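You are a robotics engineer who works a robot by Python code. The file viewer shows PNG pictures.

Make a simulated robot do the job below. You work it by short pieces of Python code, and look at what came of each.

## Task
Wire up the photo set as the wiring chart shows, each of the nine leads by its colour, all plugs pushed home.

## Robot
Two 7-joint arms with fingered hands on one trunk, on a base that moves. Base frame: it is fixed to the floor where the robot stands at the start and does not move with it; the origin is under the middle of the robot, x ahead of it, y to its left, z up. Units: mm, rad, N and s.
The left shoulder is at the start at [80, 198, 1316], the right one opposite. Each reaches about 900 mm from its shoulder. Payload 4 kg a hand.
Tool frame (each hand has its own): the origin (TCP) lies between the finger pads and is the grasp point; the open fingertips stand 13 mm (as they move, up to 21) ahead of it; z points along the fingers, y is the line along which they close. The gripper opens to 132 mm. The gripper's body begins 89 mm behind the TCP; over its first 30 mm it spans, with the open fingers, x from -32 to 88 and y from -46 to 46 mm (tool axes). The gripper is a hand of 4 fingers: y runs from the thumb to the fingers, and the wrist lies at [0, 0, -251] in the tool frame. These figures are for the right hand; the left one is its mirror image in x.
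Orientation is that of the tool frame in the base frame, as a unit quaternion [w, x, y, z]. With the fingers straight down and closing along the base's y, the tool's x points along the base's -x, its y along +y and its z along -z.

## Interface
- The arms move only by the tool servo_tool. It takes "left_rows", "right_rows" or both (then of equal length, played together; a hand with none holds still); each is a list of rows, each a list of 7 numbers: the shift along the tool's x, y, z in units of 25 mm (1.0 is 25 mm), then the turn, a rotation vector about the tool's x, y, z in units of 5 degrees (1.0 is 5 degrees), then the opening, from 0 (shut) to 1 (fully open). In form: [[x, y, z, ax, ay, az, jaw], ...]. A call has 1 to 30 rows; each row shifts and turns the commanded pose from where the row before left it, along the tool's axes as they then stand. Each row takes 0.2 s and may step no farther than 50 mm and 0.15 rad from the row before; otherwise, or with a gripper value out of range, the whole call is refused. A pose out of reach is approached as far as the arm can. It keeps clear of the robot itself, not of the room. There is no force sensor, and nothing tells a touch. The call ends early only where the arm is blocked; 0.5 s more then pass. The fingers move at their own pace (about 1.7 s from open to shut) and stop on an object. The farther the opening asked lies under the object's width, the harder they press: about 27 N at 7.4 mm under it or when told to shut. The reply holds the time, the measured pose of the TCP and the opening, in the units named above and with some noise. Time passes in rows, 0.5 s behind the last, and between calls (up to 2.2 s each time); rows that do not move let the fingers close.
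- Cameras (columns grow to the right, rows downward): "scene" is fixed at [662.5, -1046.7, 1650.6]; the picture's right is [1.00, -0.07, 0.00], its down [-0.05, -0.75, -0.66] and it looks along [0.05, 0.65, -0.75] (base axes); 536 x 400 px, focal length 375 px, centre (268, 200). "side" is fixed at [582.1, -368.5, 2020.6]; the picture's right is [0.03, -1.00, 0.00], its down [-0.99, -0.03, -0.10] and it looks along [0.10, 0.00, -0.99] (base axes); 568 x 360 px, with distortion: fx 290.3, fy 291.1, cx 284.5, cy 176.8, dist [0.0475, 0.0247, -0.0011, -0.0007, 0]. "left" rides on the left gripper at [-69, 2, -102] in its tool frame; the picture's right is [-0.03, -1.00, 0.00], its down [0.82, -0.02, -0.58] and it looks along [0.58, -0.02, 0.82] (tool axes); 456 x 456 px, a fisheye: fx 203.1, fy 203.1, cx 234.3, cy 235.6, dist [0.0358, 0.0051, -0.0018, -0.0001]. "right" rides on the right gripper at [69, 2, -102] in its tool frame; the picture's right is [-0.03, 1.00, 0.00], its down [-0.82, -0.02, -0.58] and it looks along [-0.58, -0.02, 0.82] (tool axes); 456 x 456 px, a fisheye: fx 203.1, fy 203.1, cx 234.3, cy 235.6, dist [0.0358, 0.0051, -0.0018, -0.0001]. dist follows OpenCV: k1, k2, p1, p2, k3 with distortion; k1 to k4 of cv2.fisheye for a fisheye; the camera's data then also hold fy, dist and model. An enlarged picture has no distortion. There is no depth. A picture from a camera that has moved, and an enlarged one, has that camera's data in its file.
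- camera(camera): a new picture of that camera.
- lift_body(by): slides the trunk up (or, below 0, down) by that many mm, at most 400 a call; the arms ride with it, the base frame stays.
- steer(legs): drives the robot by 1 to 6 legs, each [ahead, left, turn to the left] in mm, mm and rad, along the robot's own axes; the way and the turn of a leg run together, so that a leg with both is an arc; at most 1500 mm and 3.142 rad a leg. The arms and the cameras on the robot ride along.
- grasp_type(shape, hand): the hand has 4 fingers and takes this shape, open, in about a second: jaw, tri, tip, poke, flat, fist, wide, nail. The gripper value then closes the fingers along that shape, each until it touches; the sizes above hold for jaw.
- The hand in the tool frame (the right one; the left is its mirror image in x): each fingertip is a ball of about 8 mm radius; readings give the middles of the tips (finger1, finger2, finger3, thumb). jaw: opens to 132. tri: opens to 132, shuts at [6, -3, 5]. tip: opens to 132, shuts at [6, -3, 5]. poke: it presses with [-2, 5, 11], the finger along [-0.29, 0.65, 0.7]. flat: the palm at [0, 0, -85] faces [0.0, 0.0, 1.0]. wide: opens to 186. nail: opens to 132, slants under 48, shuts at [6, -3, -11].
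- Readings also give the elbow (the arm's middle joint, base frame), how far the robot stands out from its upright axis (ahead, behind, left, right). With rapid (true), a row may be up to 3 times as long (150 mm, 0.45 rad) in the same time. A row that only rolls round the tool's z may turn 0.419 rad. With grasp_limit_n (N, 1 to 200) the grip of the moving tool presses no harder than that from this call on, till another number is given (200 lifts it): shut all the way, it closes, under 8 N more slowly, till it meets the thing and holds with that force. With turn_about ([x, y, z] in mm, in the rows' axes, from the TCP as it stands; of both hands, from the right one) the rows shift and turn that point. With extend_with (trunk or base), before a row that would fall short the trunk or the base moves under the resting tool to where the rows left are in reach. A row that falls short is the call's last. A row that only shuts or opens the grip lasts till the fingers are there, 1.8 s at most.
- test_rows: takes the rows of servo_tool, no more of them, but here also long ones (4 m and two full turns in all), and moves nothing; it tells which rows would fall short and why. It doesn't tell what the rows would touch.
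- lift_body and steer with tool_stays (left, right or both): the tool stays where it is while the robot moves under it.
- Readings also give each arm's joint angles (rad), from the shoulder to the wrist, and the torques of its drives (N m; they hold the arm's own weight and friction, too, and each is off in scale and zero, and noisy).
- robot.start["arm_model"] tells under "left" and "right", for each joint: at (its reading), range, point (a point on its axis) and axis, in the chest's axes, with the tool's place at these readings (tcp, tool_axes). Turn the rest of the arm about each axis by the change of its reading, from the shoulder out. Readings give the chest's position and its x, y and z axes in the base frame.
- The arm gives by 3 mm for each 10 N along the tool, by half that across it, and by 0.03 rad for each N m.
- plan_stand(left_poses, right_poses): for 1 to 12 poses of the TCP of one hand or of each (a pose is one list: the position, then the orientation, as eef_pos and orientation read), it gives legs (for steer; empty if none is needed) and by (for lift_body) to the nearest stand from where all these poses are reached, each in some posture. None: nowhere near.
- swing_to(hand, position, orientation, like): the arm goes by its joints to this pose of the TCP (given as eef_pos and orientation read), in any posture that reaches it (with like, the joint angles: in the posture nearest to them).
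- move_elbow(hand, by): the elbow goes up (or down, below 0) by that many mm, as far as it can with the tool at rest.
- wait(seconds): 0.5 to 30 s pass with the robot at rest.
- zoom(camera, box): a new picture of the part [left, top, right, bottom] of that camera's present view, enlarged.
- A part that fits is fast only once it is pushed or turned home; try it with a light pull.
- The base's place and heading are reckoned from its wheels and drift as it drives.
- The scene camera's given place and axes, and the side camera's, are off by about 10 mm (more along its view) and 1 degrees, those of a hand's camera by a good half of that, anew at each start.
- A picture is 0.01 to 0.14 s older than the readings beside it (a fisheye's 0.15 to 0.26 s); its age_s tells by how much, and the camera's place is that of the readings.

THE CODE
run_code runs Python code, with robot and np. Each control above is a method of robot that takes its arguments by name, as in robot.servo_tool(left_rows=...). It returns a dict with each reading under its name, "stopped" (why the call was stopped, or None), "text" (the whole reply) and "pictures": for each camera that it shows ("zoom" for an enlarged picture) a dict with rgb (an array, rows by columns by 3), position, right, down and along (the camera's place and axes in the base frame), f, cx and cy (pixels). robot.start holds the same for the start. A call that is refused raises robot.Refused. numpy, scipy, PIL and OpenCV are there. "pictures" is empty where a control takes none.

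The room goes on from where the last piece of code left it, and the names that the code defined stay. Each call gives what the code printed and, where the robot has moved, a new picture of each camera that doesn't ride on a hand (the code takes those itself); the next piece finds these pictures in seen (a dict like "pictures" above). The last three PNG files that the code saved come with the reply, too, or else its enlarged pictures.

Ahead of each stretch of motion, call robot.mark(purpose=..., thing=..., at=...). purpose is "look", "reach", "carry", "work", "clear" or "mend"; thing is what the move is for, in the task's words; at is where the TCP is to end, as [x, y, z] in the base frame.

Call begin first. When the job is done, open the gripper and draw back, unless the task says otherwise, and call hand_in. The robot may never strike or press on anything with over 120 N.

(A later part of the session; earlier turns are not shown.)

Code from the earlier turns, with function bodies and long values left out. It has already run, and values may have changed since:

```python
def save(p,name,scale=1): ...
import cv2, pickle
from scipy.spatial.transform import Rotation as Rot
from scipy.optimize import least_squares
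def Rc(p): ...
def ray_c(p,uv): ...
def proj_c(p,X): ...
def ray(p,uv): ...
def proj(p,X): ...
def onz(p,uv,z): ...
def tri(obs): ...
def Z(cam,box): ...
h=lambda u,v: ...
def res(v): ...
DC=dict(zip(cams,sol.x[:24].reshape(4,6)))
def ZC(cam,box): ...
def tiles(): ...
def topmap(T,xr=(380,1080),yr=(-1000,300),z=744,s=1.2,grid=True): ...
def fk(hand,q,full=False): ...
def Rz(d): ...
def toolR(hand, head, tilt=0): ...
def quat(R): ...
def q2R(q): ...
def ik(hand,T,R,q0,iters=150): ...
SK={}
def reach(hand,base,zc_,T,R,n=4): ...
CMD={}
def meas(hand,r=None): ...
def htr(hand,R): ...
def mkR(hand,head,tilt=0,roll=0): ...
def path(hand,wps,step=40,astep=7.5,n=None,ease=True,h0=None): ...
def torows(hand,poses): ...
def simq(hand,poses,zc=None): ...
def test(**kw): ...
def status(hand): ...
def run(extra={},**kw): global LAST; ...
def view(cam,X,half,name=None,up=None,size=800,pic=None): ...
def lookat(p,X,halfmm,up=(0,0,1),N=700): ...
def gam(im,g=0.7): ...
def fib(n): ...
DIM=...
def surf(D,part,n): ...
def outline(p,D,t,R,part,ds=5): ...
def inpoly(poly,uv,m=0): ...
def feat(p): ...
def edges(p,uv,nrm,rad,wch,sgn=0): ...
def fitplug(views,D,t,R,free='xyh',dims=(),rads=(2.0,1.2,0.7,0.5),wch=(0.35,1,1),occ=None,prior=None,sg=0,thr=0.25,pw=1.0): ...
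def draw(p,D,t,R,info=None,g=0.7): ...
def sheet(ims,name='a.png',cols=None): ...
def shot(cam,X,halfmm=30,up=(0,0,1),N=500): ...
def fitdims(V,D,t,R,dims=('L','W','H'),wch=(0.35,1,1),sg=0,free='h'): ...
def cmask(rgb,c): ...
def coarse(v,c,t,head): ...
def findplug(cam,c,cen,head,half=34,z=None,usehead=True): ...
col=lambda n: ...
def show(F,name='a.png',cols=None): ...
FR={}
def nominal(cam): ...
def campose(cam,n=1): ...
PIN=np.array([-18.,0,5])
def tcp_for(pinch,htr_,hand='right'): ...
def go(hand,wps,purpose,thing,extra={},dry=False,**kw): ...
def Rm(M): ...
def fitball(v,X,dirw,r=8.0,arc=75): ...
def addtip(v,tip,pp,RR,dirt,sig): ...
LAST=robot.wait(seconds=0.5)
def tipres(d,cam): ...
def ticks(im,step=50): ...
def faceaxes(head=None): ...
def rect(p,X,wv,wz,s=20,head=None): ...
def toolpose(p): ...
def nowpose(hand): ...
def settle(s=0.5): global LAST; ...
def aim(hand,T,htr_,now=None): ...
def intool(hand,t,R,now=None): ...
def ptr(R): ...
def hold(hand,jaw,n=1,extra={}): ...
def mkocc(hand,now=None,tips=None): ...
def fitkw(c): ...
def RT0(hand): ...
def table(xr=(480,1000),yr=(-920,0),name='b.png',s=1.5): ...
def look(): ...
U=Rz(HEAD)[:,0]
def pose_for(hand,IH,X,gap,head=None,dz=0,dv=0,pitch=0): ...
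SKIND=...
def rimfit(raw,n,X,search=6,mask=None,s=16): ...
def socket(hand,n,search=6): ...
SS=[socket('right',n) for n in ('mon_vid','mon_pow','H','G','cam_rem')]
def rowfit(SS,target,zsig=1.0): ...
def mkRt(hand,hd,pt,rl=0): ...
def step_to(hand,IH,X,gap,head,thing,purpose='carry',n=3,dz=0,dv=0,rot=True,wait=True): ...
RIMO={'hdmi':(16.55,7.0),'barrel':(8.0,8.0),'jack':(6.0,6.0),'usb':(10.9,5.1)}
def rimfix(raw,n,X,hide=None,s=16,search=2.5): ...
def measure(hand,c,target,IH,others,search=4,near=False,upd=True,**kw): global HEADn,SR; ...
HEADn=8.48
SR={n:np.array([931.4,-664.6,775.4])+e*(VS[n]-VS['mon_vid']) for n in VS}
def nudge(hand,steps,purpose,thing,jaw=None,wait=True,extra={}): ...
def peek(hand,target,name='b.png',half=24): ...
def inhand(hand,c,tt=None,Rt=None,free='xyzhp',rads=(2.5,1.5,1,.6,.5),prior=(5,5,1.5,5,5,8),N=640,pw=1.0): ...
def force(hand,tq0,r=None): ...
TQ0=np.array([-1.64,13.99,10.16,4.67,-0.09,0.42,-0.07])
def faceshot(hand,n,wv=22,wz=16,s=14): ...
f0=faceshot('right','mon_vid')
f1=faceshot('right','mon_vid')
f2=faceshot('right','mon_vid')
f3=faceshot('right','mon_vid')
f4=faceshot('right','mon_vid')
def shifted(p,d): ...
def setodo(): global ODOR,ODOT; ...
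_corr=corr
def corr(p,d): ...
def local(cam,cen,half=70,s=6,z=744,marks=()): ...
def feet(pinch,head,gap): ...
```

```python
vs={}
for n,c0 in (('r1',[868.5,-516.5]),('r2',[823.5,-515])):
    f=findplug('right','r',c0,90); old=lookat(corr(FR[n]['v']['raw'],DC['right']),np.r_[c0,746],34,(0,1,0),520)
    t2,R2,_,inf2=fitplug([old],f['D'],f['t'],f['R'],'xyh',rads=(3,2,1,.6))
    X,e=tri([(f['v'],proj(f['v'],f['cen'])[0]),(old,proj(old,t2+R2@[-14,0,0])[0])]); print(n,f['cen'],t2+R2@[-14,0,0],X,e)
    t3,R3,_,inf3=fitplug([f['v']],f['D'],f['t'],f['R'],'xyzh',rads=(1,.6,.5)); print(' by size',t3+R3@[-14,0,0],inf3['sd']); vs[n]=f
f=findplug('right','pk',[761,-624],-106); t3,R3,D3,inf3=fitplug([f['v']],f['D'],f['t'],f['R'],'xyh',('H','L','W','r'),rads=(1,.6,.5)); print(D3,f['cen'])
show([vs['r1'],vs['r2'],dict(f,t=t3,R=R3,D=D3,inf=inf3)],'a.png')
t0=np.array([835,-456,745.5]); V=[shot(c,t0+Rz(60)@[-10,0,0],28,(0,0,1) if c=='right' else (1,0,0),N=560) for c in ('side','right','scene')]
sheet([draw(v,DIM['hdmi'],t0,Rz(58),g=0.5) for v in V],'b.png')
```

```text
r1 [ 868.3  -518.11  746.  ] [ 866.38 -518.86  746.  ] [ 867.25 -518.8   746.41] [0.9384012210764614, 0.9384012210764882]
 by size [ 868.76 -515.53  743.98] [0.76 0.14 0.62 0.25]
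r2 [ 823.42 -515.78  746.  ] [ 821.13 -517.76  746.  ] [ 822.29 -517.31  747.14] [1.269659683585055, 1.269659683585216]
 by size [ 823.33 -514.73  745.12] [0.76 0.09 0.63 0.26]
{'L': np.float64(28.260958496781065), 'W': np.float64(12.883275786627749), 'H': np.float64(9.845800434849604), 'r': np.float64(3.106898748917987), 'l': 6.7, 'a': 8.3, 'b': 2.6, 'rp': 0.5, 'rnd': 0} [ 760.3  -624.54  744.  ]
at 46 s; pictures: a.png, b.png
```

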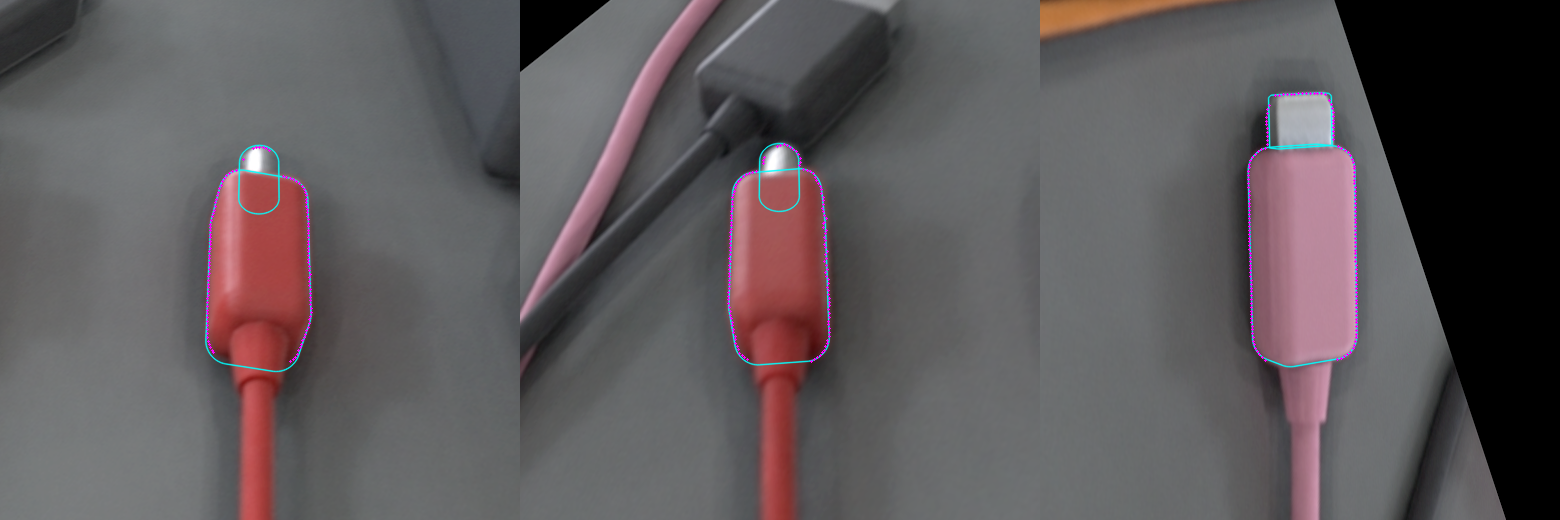

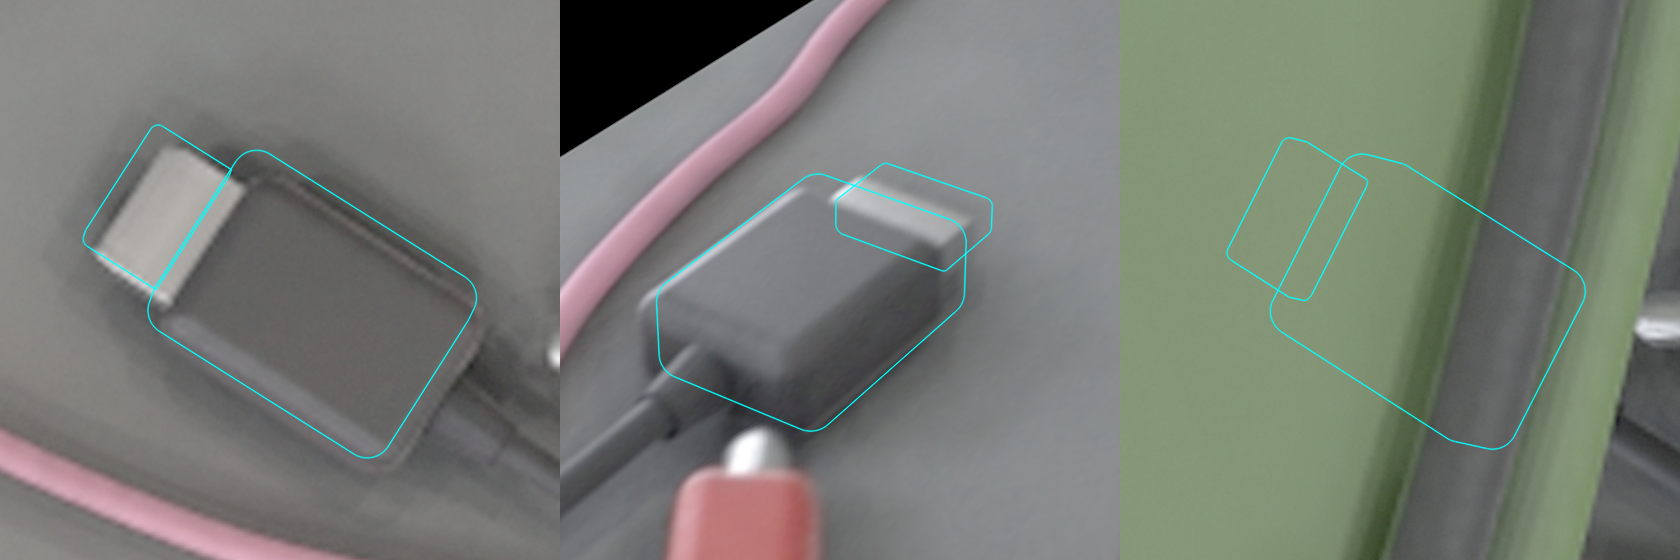

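```python
DIM['usb'].update(L=28,W=12.8,H=10,r=2.8)
def release(hand,W,thing,back=2.0,extra_gap=6):
    j=(W+extra_gap)/132
    p,R,j0=CMD[hand]; M=Rz(HEADn); q=p+M@[back,0,0]
    robot.mark(purpose='clear',thing=thing,at=[float(x) for x in q+M@[-8,0,45]])
    return run(**{hand:[(q,R,j0),(q,R,j),(q+M@[-1,0,8],R,j),(q+M@[-4,0,24],R,j),(q+M@[-8,0,45],R,j)]})
release('right',20,'black lead plug in MONITOR VIDEO')
J=26/132
T=tcp_for([824,-471,785],(57,-18,0))
go('right',[(np.array([850,-580,850.]),(30,-8),J),(T+[-3,-10,15],(55,-17),J),(T,(57,-18),J)],'reach','black lead, second plug'); settle()
def blackfit(cam,t,head,free='xyh',rads=(2.5,1.5,1,.6,.5)):
    v=shot(cam,t+Rz(head)@[-10,0,0],30,Rz(head)[:,0],N=640)
    t,R,D,inf=fitplug([v],DIM['hdmi'],t,Rz(head),free,rads=rads,occ=mkocc(cam),wch=(1,0,0),thr=0.15); print(t,ptr(R),inf['rms'],inf['n'])
    return dict(v=v,t=t,R=R,D=D,inf=inf,head=ptr(R)[0])
F=blackfit('right',np.array([833.3,-456.8,745]),57); show([F],'a.png')
save(nominal('right'),'b.png',2); sheet([gam(shot('scene',SR['mon_vid']-U*15,40,N=700)['rgb'],0.5)],'c.png')
```

```text
right t 49.9 pos [ 816.  -482.2  793.8] htr [ 56.99 -18.02   0.09] cmd-meas [-0.48 -1.86  1.52] gap 24.8 q [-0.185, -0.014, 0.62, 1.091, 1.95, 2.463, -0.237] chest [356.5, -306.1, 1316.9]
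[ 832.7  -458.24  745.  ] [57.09 -0.    0.  ] 0.09861451890601285 193
at 50 s; pictures: scene, side, a.png, b.png, c.png
```

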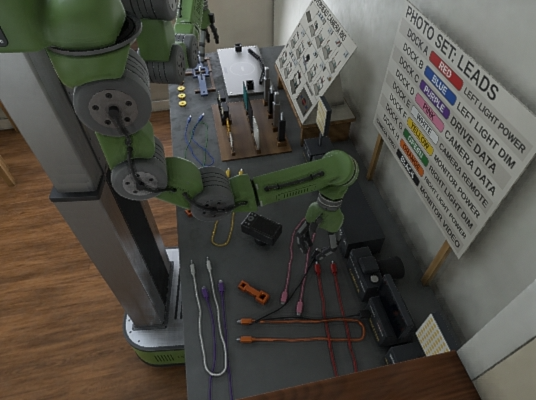

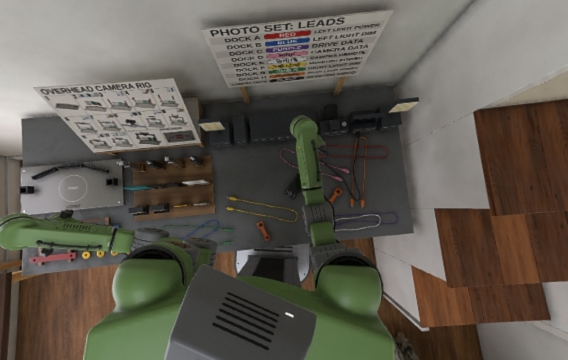

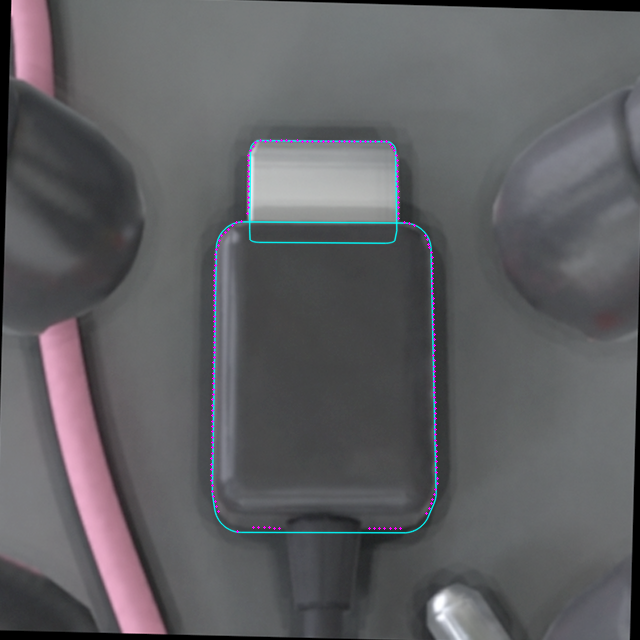

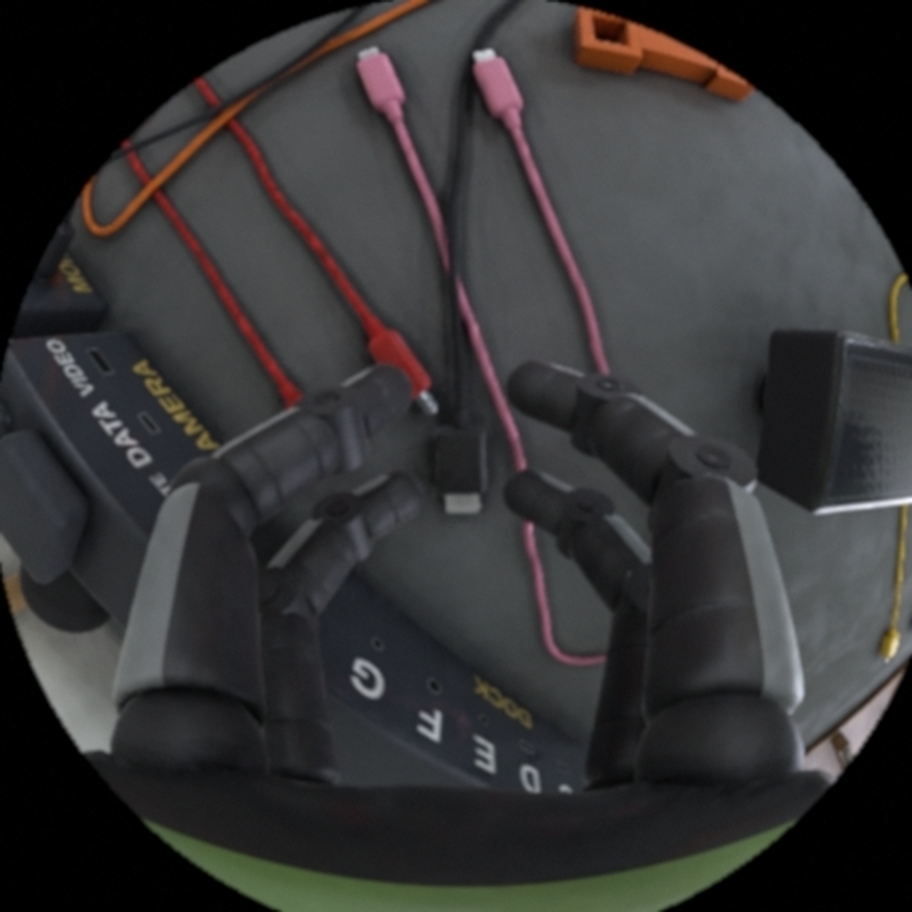

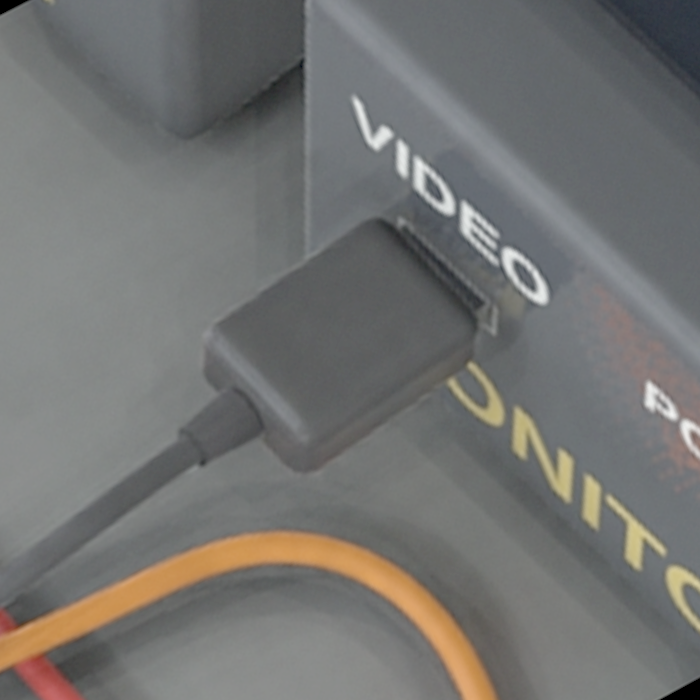

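```python
def rimpoly(n,X,head):
    w,hh=RIMO[SKIND[n]]; M=Rz(head)
    a=np.linspace(0,2*np.pi,40); P=np.c_[np.cos(a)*w/2,np.sin(a)*hh/2] if SKIND[n] in('barrel','jack') else np.array([[1,1],[-1,1],[-1,-1],[1,-1]])*[w/2,hh/2]
    return X+P[:,:1]*M[:,1]+P[:,1:]*M[:,2]
v=shot('scene',SR['mon_vid']-U*10,24,N=600)
t,R,D,inf=fitplug([v],DIM['hdmi'],SR['mon_vid']-U*1,Rz(HEADn),'xy',rads=(3,2,1,.6,.5),wch=(1,0,0),thr=0.1,pw=0); print((t-SR['mon_vid'])@Rz(HEADn))
ims=[]
for g in (0,1):
    im=gam(v['rgb'],0.5); cv2.polylines(im,[(outline(v,D,t,R,0)[4]*16).astype(np.int32)],True,(0,255,255),1,cv2.LINE_AA,4)
    cv2.polylines(im,[(proj(v,rimpoly('mon_vid',t+R[:,0]*g,HEADn))*16).astype(np.int32)],True,(0,255,0),1,cv2.LINE_AA,4); ims.append(im)
sheet(ims+[gam(v['rgb'],0.5)],'a.png')
sheet([gam(shot(c,SR['mon_vid']-U*10,24,(1,0,0) if c=='side' else (0,0,1),N=600)['rgb'],0.5) for c in ('side','right')],'b.png')
```

```text
[-0.63  1.43  0.  ]
at 50 s; pictures: a.png, b.png
```

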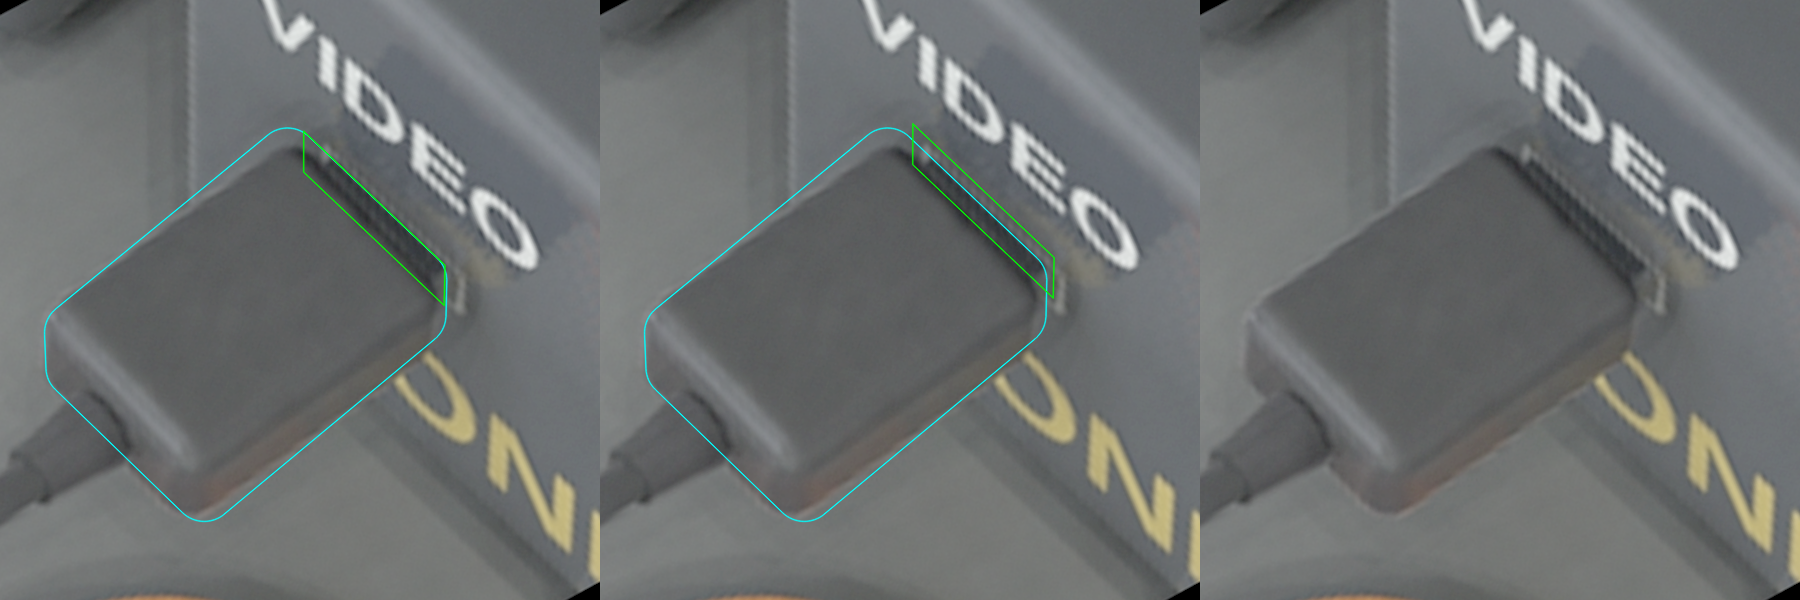

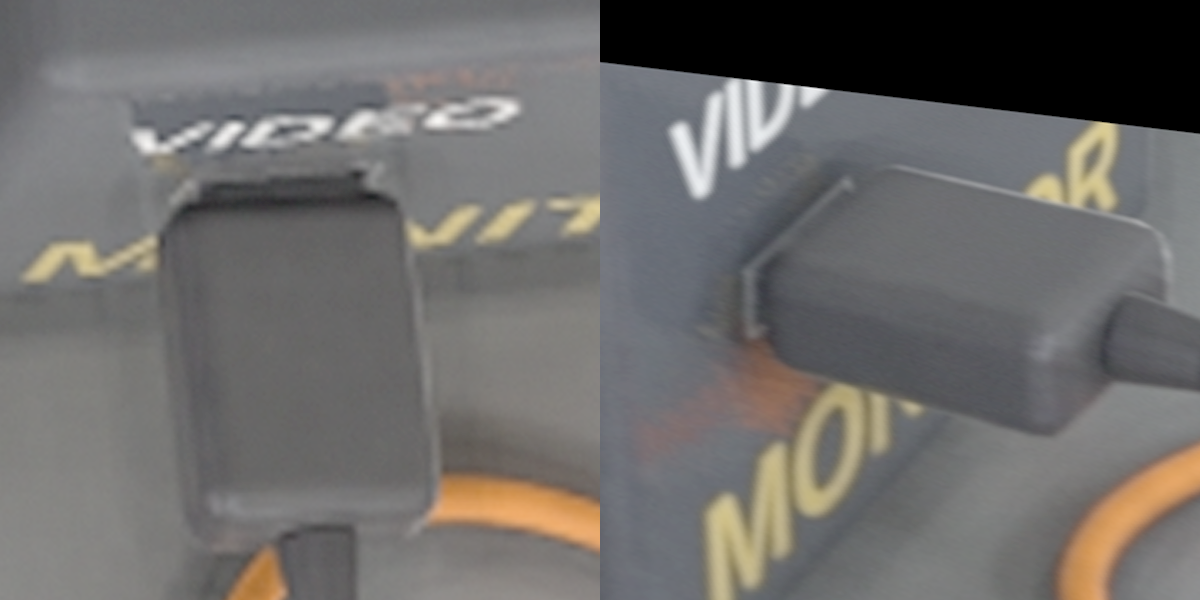

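```python
X=SR['mon_vid']; M=Rz(HEADn)
def pin_view(v,Xw,uv):
    d=ray(v,uv)[0]; e=Xw-v['position']; return shifted({k:x for k,x in v.items() if k!='F'},e-d*(e@d))
va=pin_view(shot('scene',X-U*10,24,N=600),X+M@[0,-8.1,3.35],(462,277))
vb=pin_view(shot('right',X-U*10,24,(0,0,1),N=600),X+M@[0,8.1,3.35],(146,272))
vc=pin_view(shot('side',X-U*10,24,(1,0,0),N=600),X+M@[0,-8.1,3.35],(378,166))
best=None
t,R,D,inf=fitplug([va,vb,vc],DIM['hdmi'],X-U*2+[0,0,-.3],Rot.from_euler('ZY',[HEADn,-3],degrees=True).as_matrix(),'xyzhp',rads=(1.2,.8,.6,.5),wch=(1,0,0),thr=0.1,pw=0); print((t-X)@M,ptr(R)-[HEADn,0,0],inf['sd'])
ims=[]
for v in (va,vb,vc):
    im=gam(v['rgb'],0.5); cv2.polylines(im,[(outline(v,D,t,R,0)[4]*16).astype(np.int32)],True,(0,255,255),1,cv2.LINE_AA,4)
    cv2.polylines(im,[(proj(v,rimpoly('mon_vid',X,HEADn))*16).astype(np.int32)],True,(0,255,0),1,cv2.LINE_AA,4); ims.append(im)
sheet(ims,'a.png')
```

```text
[-2.15 -0.07  1.76] [-0.47  8.75  0.08] [0.06 0.08 0.14 0.3  0.48]
at 50 s; pictures: a.png
```

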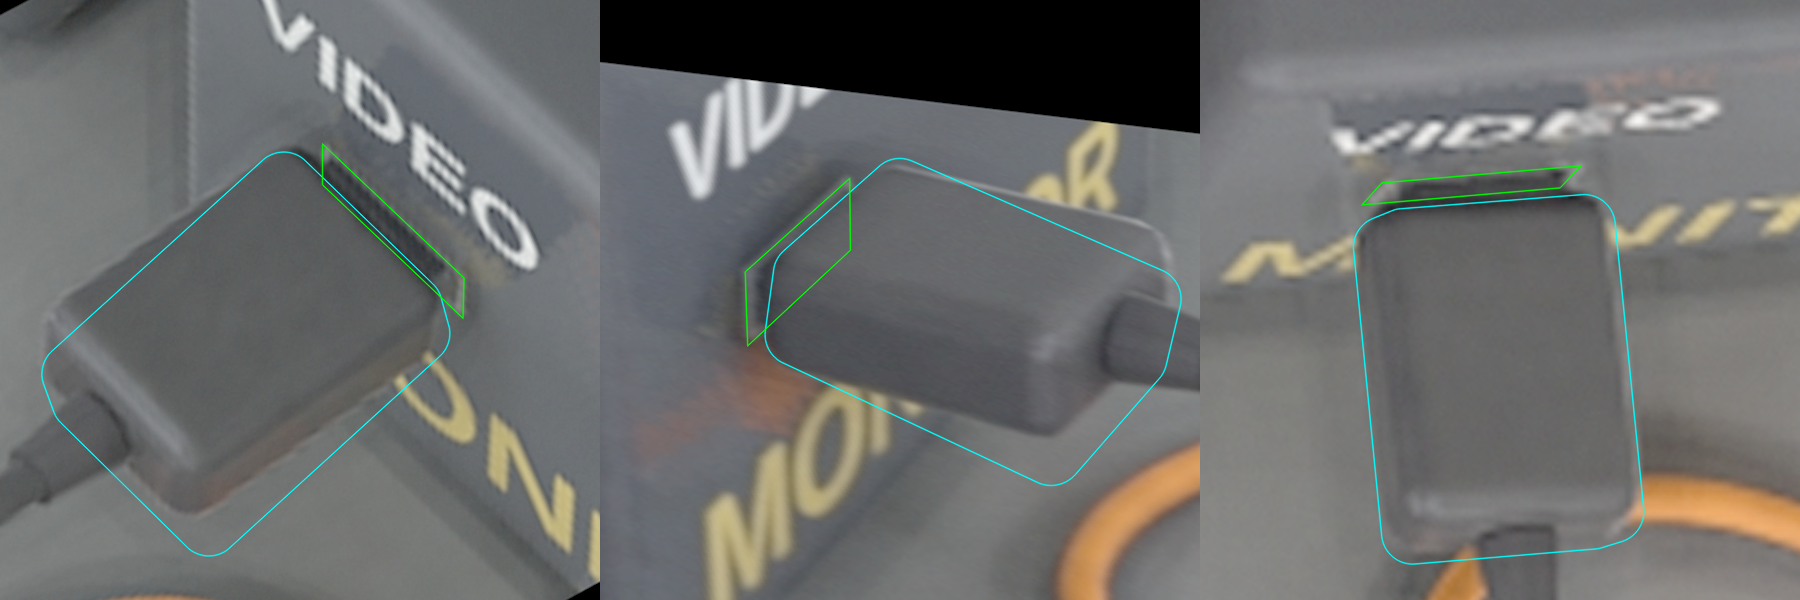

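```python
def sdist(poly,P):
    e=np.roll(poly,-1,0)-poly; L=np.linalg.norm(e,axis=1); k=L>1e-6; n=np.c_[e[:,1],-e[:,0]][k]/L[k,None]
    return ((np.array(P,float)[:,None]-poly[k][None])*n[None]).sum(2).max(1)
def manfit(obs,D,t,R,free='xyzhp',dims=(),prior=None):
    idx=['xyzrph'.index(c) for c in free]
    def upd(v):
        d=np.zeros(6); d[idx]=v[:len(idx)]; D2=dict(D)
        for n_,x in zip(dims,v[len(idx):]): D2[n_]+=x
        return t+R@d[:3],R@Rot.from_rotvec(np.radians(d[3:])).as_matrix(),D2
    def f(v):
        t2,R2,D2=upd(v); out=[]
        for p,k,P in obs: out+=list(sdist(outline(p,D2,t2,R2,k)[4],P)/(p['f']/np.linalg.norm(t-p['position'])))
        return np.r_[out,v*0.01]
    s=least_squares(f,np.zeros(len(idx)+len(dims)),diff_step=None,loss='soft_l1',f_scale=0.2); return *upd(s.x),s.fun
ob=[(va,0,[(90,272),(200,197),(275,149),(45,325),(48,365),(170,500),(230,497),(330,420),(420,348),(437,310),(360,215)]),
(vb,0,[(400,191),(500,212),(571,262),(300,398),(400,425),(450,435),(163,320),(230,215)]),
(vc,0,[(163,300),(180,480),(408,250),(432,470),(260,205),(360,197),(230,548),(400,533)])]
t,R,D,res_=manfit(ob,DIM['hdmi'],X-U*2,Rz(HEADn),'xyzhp',('L','W','H')); print((t-X)@M,ptr(R)-[HEADn,0,0],{k:round(float(x),2) for k,x in D.items()},res_)
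ims=[]
for v in (va,vb,vc):
    im=gam(v['rgb'],0.5); cv2.polylines(im,[(outline(v,D,t,R,0)[4]*16).astype(np.int32)],True,(0,255,255),1,cv2.LINE_AA,4); ims.append(im)
sheet(ims,'a.png')
```

```text
[-2.67  0.62  1.24] [-1.95 -3.83 -0.07] {'L': 26.53, 'W': 19.69, 'H': 10.17, 'r': 2.5, 'l': 9.0, 'a': 13.9, 'b': 4.45, 'rp': 0.9, 'rnd': 0.0} [ 0.38  0.08 -0.11  0.01 -0.34 -0.16  0.08 -0.14 -0.38  0.38 -0.05 -0.02  0.18  0.7   0.11  0.06  0.08  0.53 -0.19 -0.72 -0.21  0.14 -0.32 -0.15  0.08  0.23
 -0.13 -0.01  0.01  0.01 -0.02  0.04 -0.01 -0.   -0.01]
at 50 s; pictures: a.png
```

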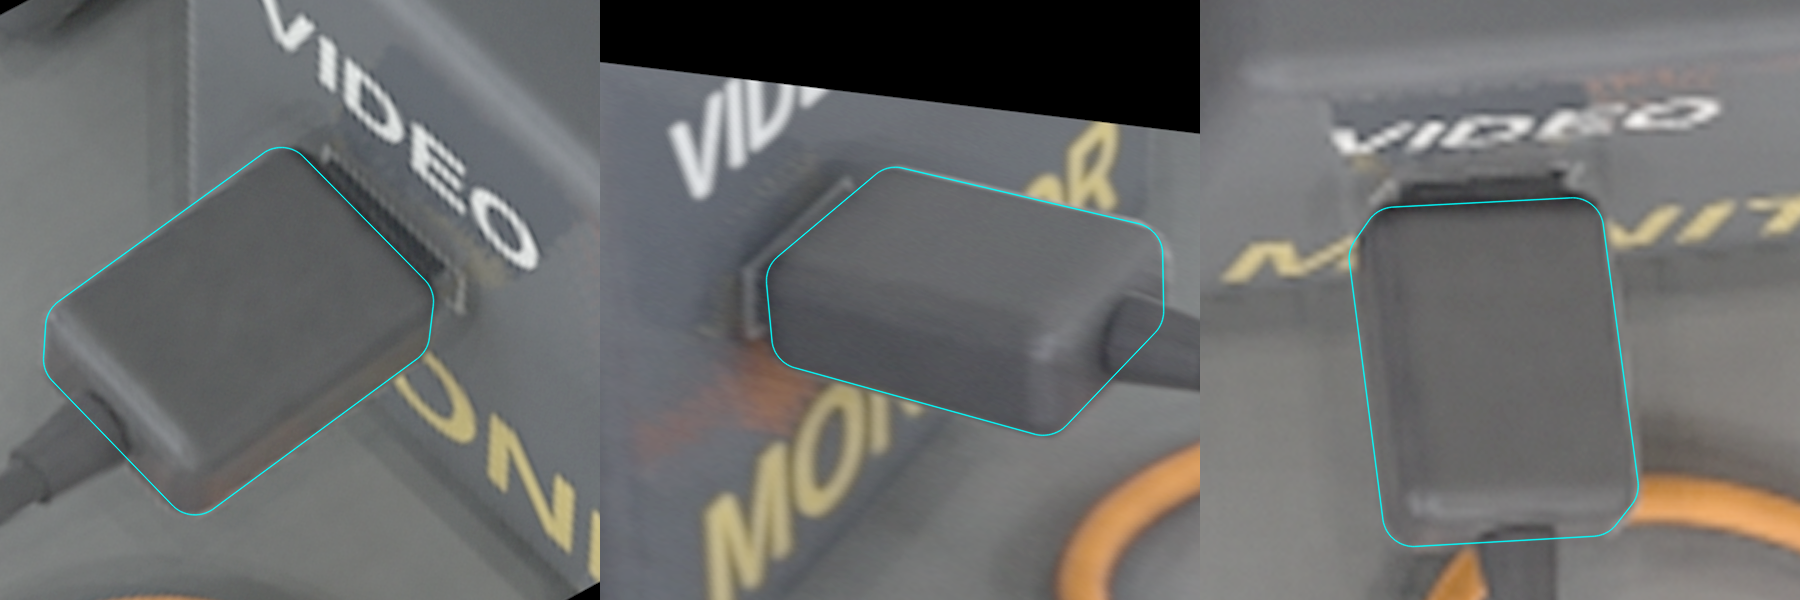

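```python
raw=corr(SS[0]['raw'],DC['right']); Xs=SS[0]['o']+SS[0]['d']*np.linalg.norm(np.array([931.27,-664.25,775.3])-SS[0]['o'])
im=gam(rect(raw,Xs+[0,0,5],22,16,14),0.5)
now_=faceshot('right','mon_vid')
sheet([ticks(im),ticks(f3),ticks(f4)],'a.png')
```

```text
at 50 s; pictures: a.png
```

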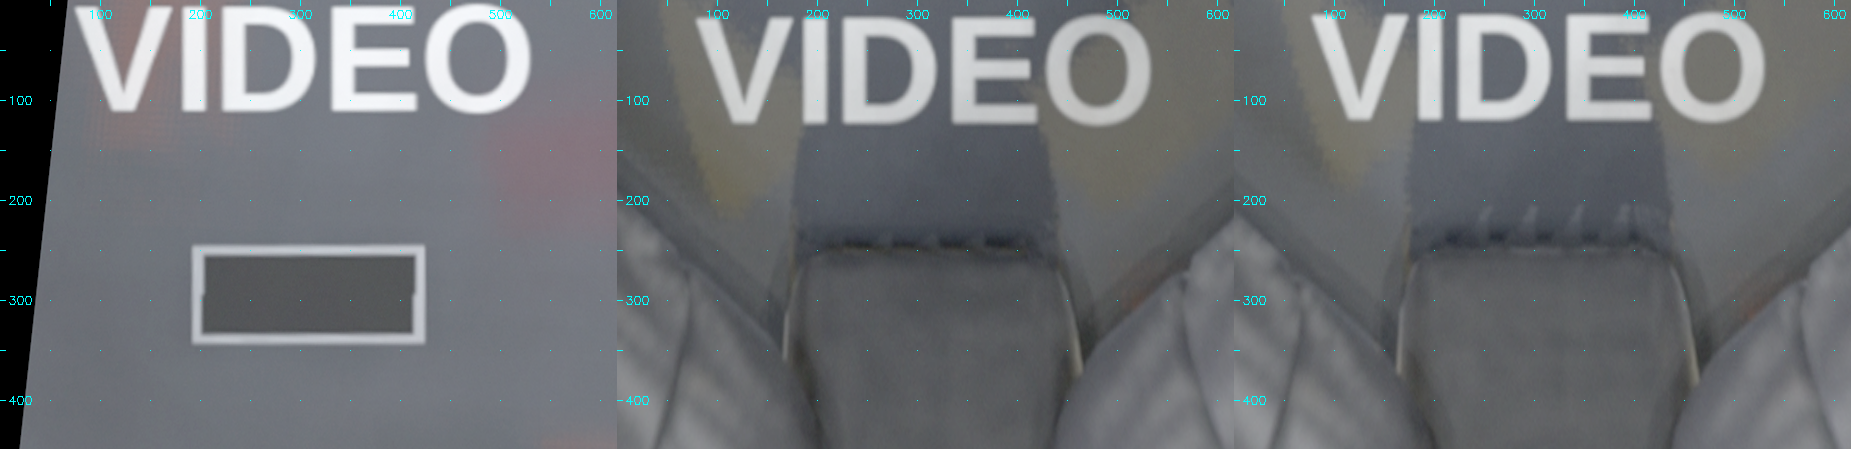

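```python
DIM['hdmi'].update(L=27.7,W=19.7,H=10.3)
def down_to(hand,F,back,zc,htr_,thing,jaw,n=None,step=20):
    T,A_=aim(hand,tcp_for(np.r_[(F['t']+F['R']@[-back,0,0])[:2],zc],htr_,hand),htr_)
    return go(hand,[(T,A_,jaw)],'reach',thing,step=step,n=n)
down_to('right',F,17,760,(57,-18,0),'black lead, second plug',J); settle()
F=blackfit('right',F['t'],57,rads=(1.5,1,.6,.5)); print(intool('right',F['t']+F['R']@[-17,0,0],F['R'])[0])
TQ0=np.array(LAST['right_joint torques'])
down_to('right',F,17,748.2,(57,-18,0),'black lead, second plug',J,n=2); settle(); print(force('right',TQ0))
F=blackfit('right',F['t'],57,'xyzh',rads=(1.5,1,.6,.5)); print(intool('right',F['t']+F['R']@[-17,0,0],F['R'])[0]); show([F],'a.png')
sheet([gam(shot('scene',F['t']-[10,15,0],50,N=700)['rgb'],0.6)],'b.png')
```

```text
right t 51.2 pos [ 816.5 -487.3  769.4] htr [ 56.93 -17.93  -0.23] cmd-meas [-1.82 -0.33  1.8 ] gap 24.8 q [-0.178, 0.016, 0.525, 1.098, 2.033, 2.347, -0.147] chest [356.7, -306.1, 1316.9]
[ 833.09 -457.28  745.  ] [56.94 -0.    0.  ] 0.08419531820028456 192
[-24.01   0.57  19.16]
right t 52.3 pos [ 815.8 -485.2  761.5] htr [ 56.76 -17.97  -0.36] cmd-meas [-0.75 -1.05 -2.41] gap 24.8 q [-0.183, 0.033, 0.492, 1.093, 2.061, 2.309, -0.11] chest [356.3, -305.8, 1317.1]
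[ 1.73  1.18 -6.15]
[ 834.31 -457.83  747.24] [57.06 -0.    0.  ] 0.07015986416529625 166
[-17.29  -0.64   8.22]
at 53 s; pictures: scene, side, a.png, b.png
```

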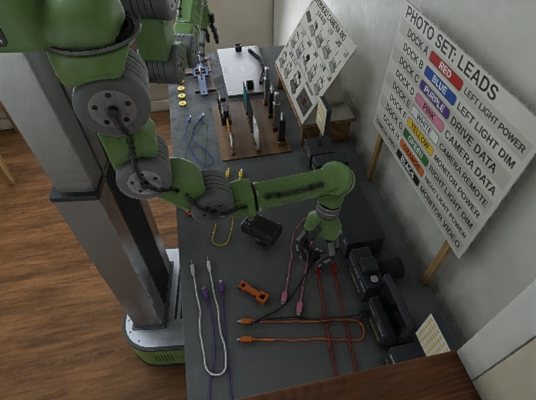

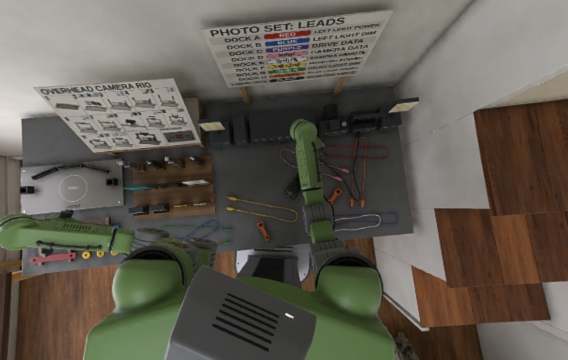

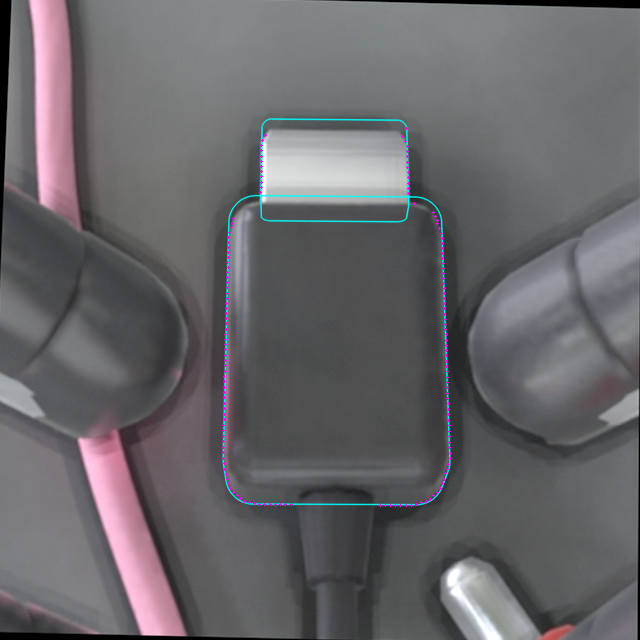

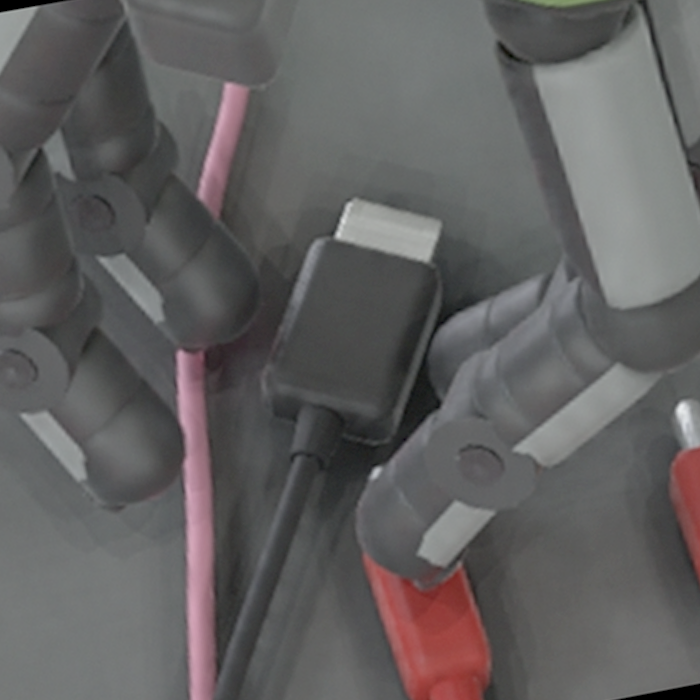

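```python
def local_moves(hand,steps,purpose,thing,head=None,wait=True,extra={}):
    """steps: cumulative (ahead,left,up[,jaw]) along the hand's heading"""
    p,R,j=CMD[hand]; M=Rz(htr(hand,R)[0] if head is None else head); P=[]
    for s in steps:
        j=s[3] if len(s)>3 else j; P.append((p+M@np.array(s[:3],float),R,j))
    robot.mark(purpose=purpose,thing=thing,at=[float(x) for x in P[-1][0]]); ok=run(extra,**{hand:P})
    if wait: settle()
    status(hand); return ok
local_moves('right',[(0,0,5.5),(1,-4,5.5),(2,-8,5),(2,-8,0)],'reach','black lead, second plug'); print(force('right',TQ0))
v=shot('right',F['t']+F['R']@[-10,-4,0],32,F['R'][:,0],N=640); sheet([gam(v['rgb'],0.6),gam(shot('scene',F['t']-[10,15,0],50,N=640)['rgb'],0.6)],'a.png')
```

```text
right t 54.4 pos [ 822.8 -488.1  761.2] htr [ 57.09 -18.01   0.11] cmd-meas [ 0.05 -0.82 -2.11] gap 26.0 q [-0.171, 0.07, 0.476, 1.061, 2.07, 2.299, -0.115] chest [356.2, -305.3, 1316.4]
[ 2.    0.08 -5.66]
at 54 s; pictures: scene, side, a.png
```

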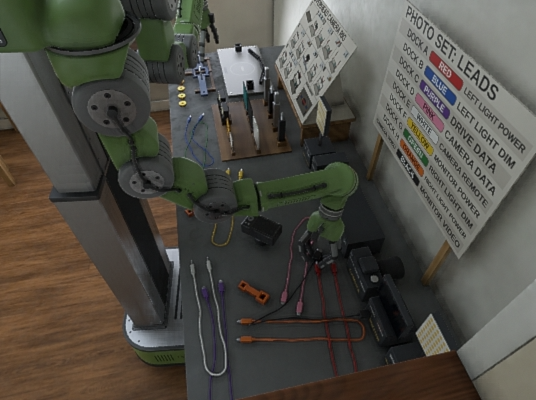

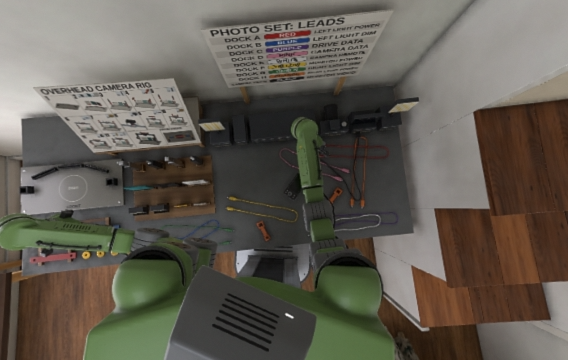

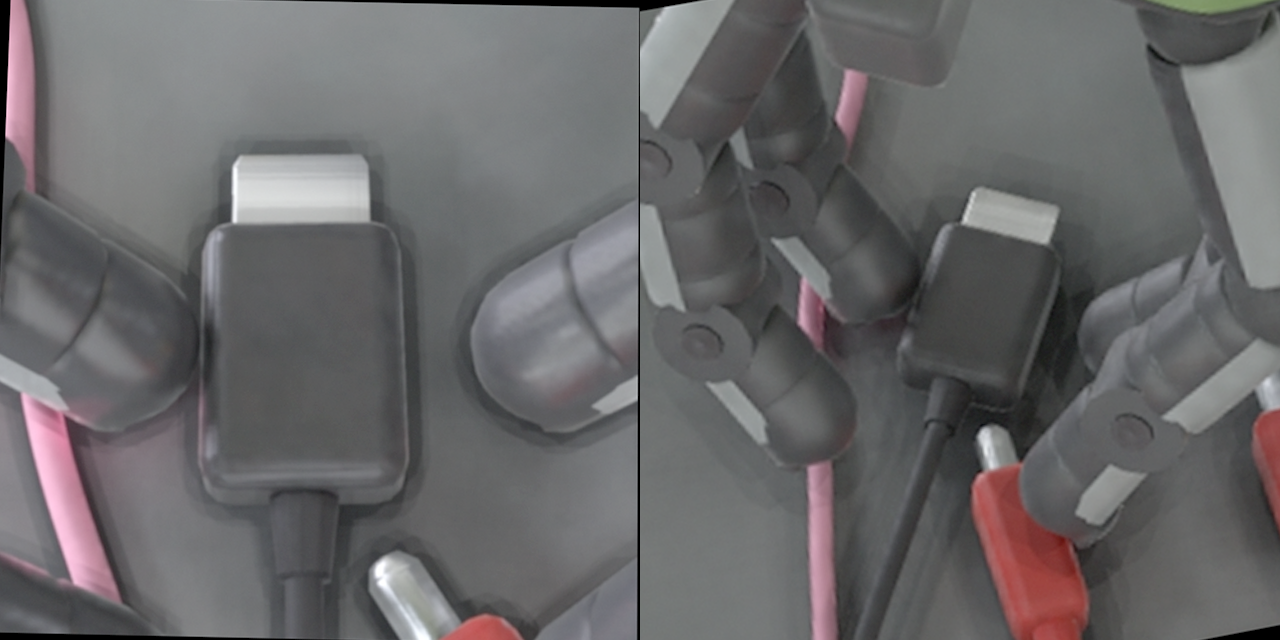

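```python
F=blackfit('right',F['t']+F['R']@[-.8,-3,-1],57,'xyzh',rads=(1.5,1,.6,.5,.4)); print(intool('right',F['t']+F['R']@[-17,0,0],F['R'])[0],F['inf']['sd'],LAST['right_fingertips'],nowpose('right')[0]); 
SS_=[socket('right',n,5) for n in ('F','G','E','D','cam_data','cam_vid','cam_rem')]; print([(s['n'],round(s['sc'],2)) for s in SS_])
rowfit([s for s in SS_ if s['sc']>0.85],'G',4); print(SR['G'])
p_,Q_=nowpose('right'); v=shot('scene',F['t']-[10,15,0],40,N=800)
show([F],'a.png'); sheet([gam(v['rgb'],0.5)],'b.png')
```

```text
[ 836.41 -458.89  744.5 ] [57.92 -0.    0.  ] 0.08825001696523678 167
[-17.55   3.43  11.67] [0.13 0.06 0.3  0.21] [[17.9, 20.7, 5.4], [-18.0, 21.7, 5.2], [-18.5, -20.9, 5.1], [19.2, -20.9, 5.2]] [ 823.2  -486.16  761.03]
[('F', 0.96), ('G', 0.96), ('E', 0.96), ('D', 0.19), ('cam_data', 0.98), ('cam_vid', 0.93), ('cam_rem', 0.16)]
row [ 896.58 -429.    774.45] head 8.6 roll -0.4 sd [0.15 0.14 0.16 0.11 0.1 ] res [0.3, 0.2, 0.5, 0.3, 0.6]
[ 895.73 -429.5   775.99]
at 54 s; pictures: a.png, b.png
```

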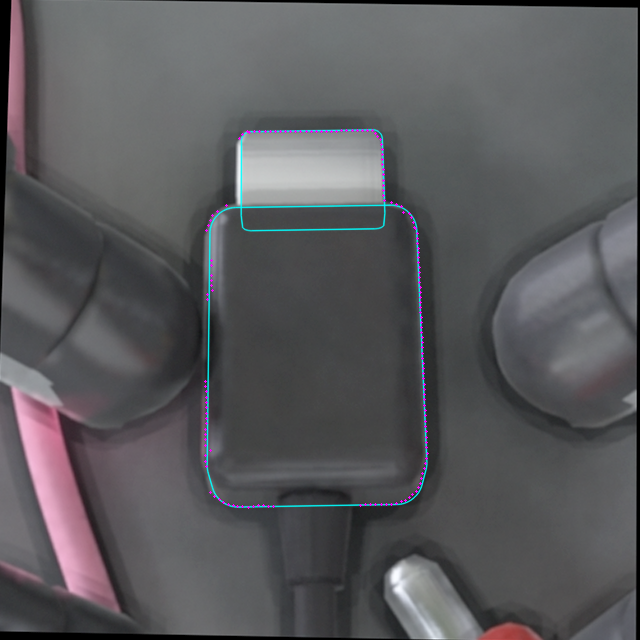

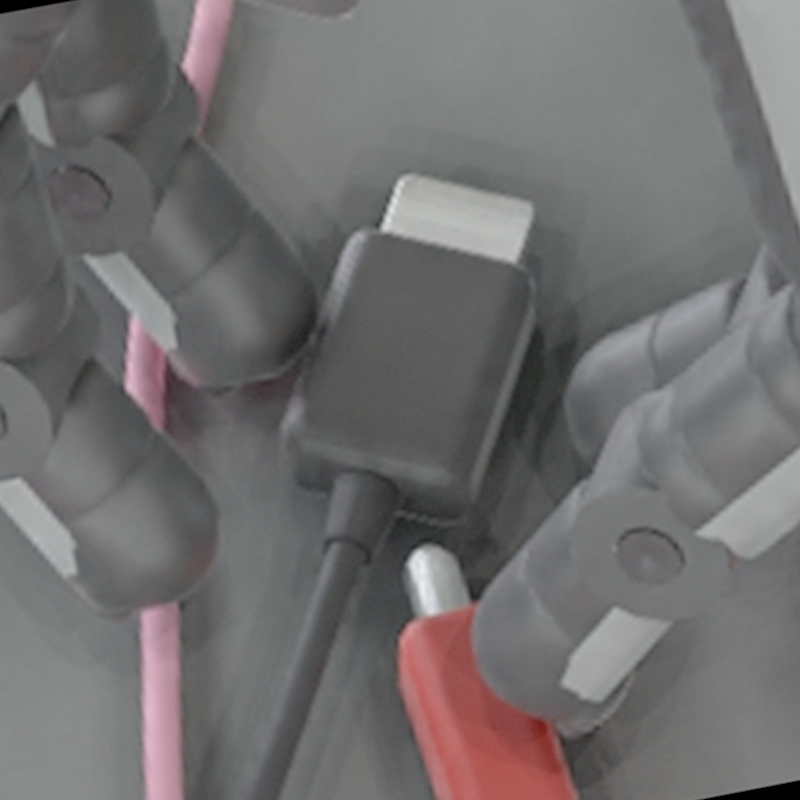

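```python
jl=17.5/132
local_moves('right',[(0,2,2.8,jl),(0,3.4,2.8,jl),(6,9,2.8),(15,18,2.8),(25,27,2.8)],'work','black lead, second plug',wait=False)
p,R,_=CMD['right']; pin=p+R@PIN; J=25/132
P=[(p,R,J)]+[(tcp_for(pin+[0,0,dz],(57,a,0)),mkR('right',57,a,0),J) for a,dz in ((-12,0),(-6,-0.5),(0,-1.5))]
robot.mark(purpose='reach',thing='black lead, second plug',at=[float(x) for x in P[-1][0]]); run(right=P); settle(); status('right'); print(force('right',TQ0))
p_,Q_=nowpose('right'); t0=np.r_[(p_+Q_@[-35,0,9])[:2],744.5]
F=blackfit('right',t0,57); print(intool('right',F['t'],F['R'])[0])
sheet([draw(F['v'],F['D'],F['t'],F['R'],F['inf']),gam(shot('scene',F['t']-[10,15,0],50,N=640)['rgb'],0.6)],'a.png')
```

```text
right t 55.9 pos [ 813.3 -451.6  761. ] htr [ 56.98 -18.17   0.04] cmd-meas [ 0.49 -1.65  0.89] gap 16.3 q [-0.26, 0.063, 0.482, 1.068, 2.058, 2.34, -0.054] chest [357.1, -304.7, 1315.8]
right t 57.9 pos [ 812.8 -453.9  757.3] htr [57.13  0.31  0.09] cmd-meas [-0.36 -1.38 -2.23] gap 24.5 q [-0.11, -0.113, 0.456, 1.358, 2.433, 2.098, -0.017] chest [355.3, -305.3, 1316.8]
[ 0.44 -0.34 -2.93]
[ 828.85 -424.51  744.5 ] [62.62 -0.    0.  ] 0.12433794234967055 137
[-32.99   1.81  10.51]
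at 58 s; pictures: scene, side, a.png
```

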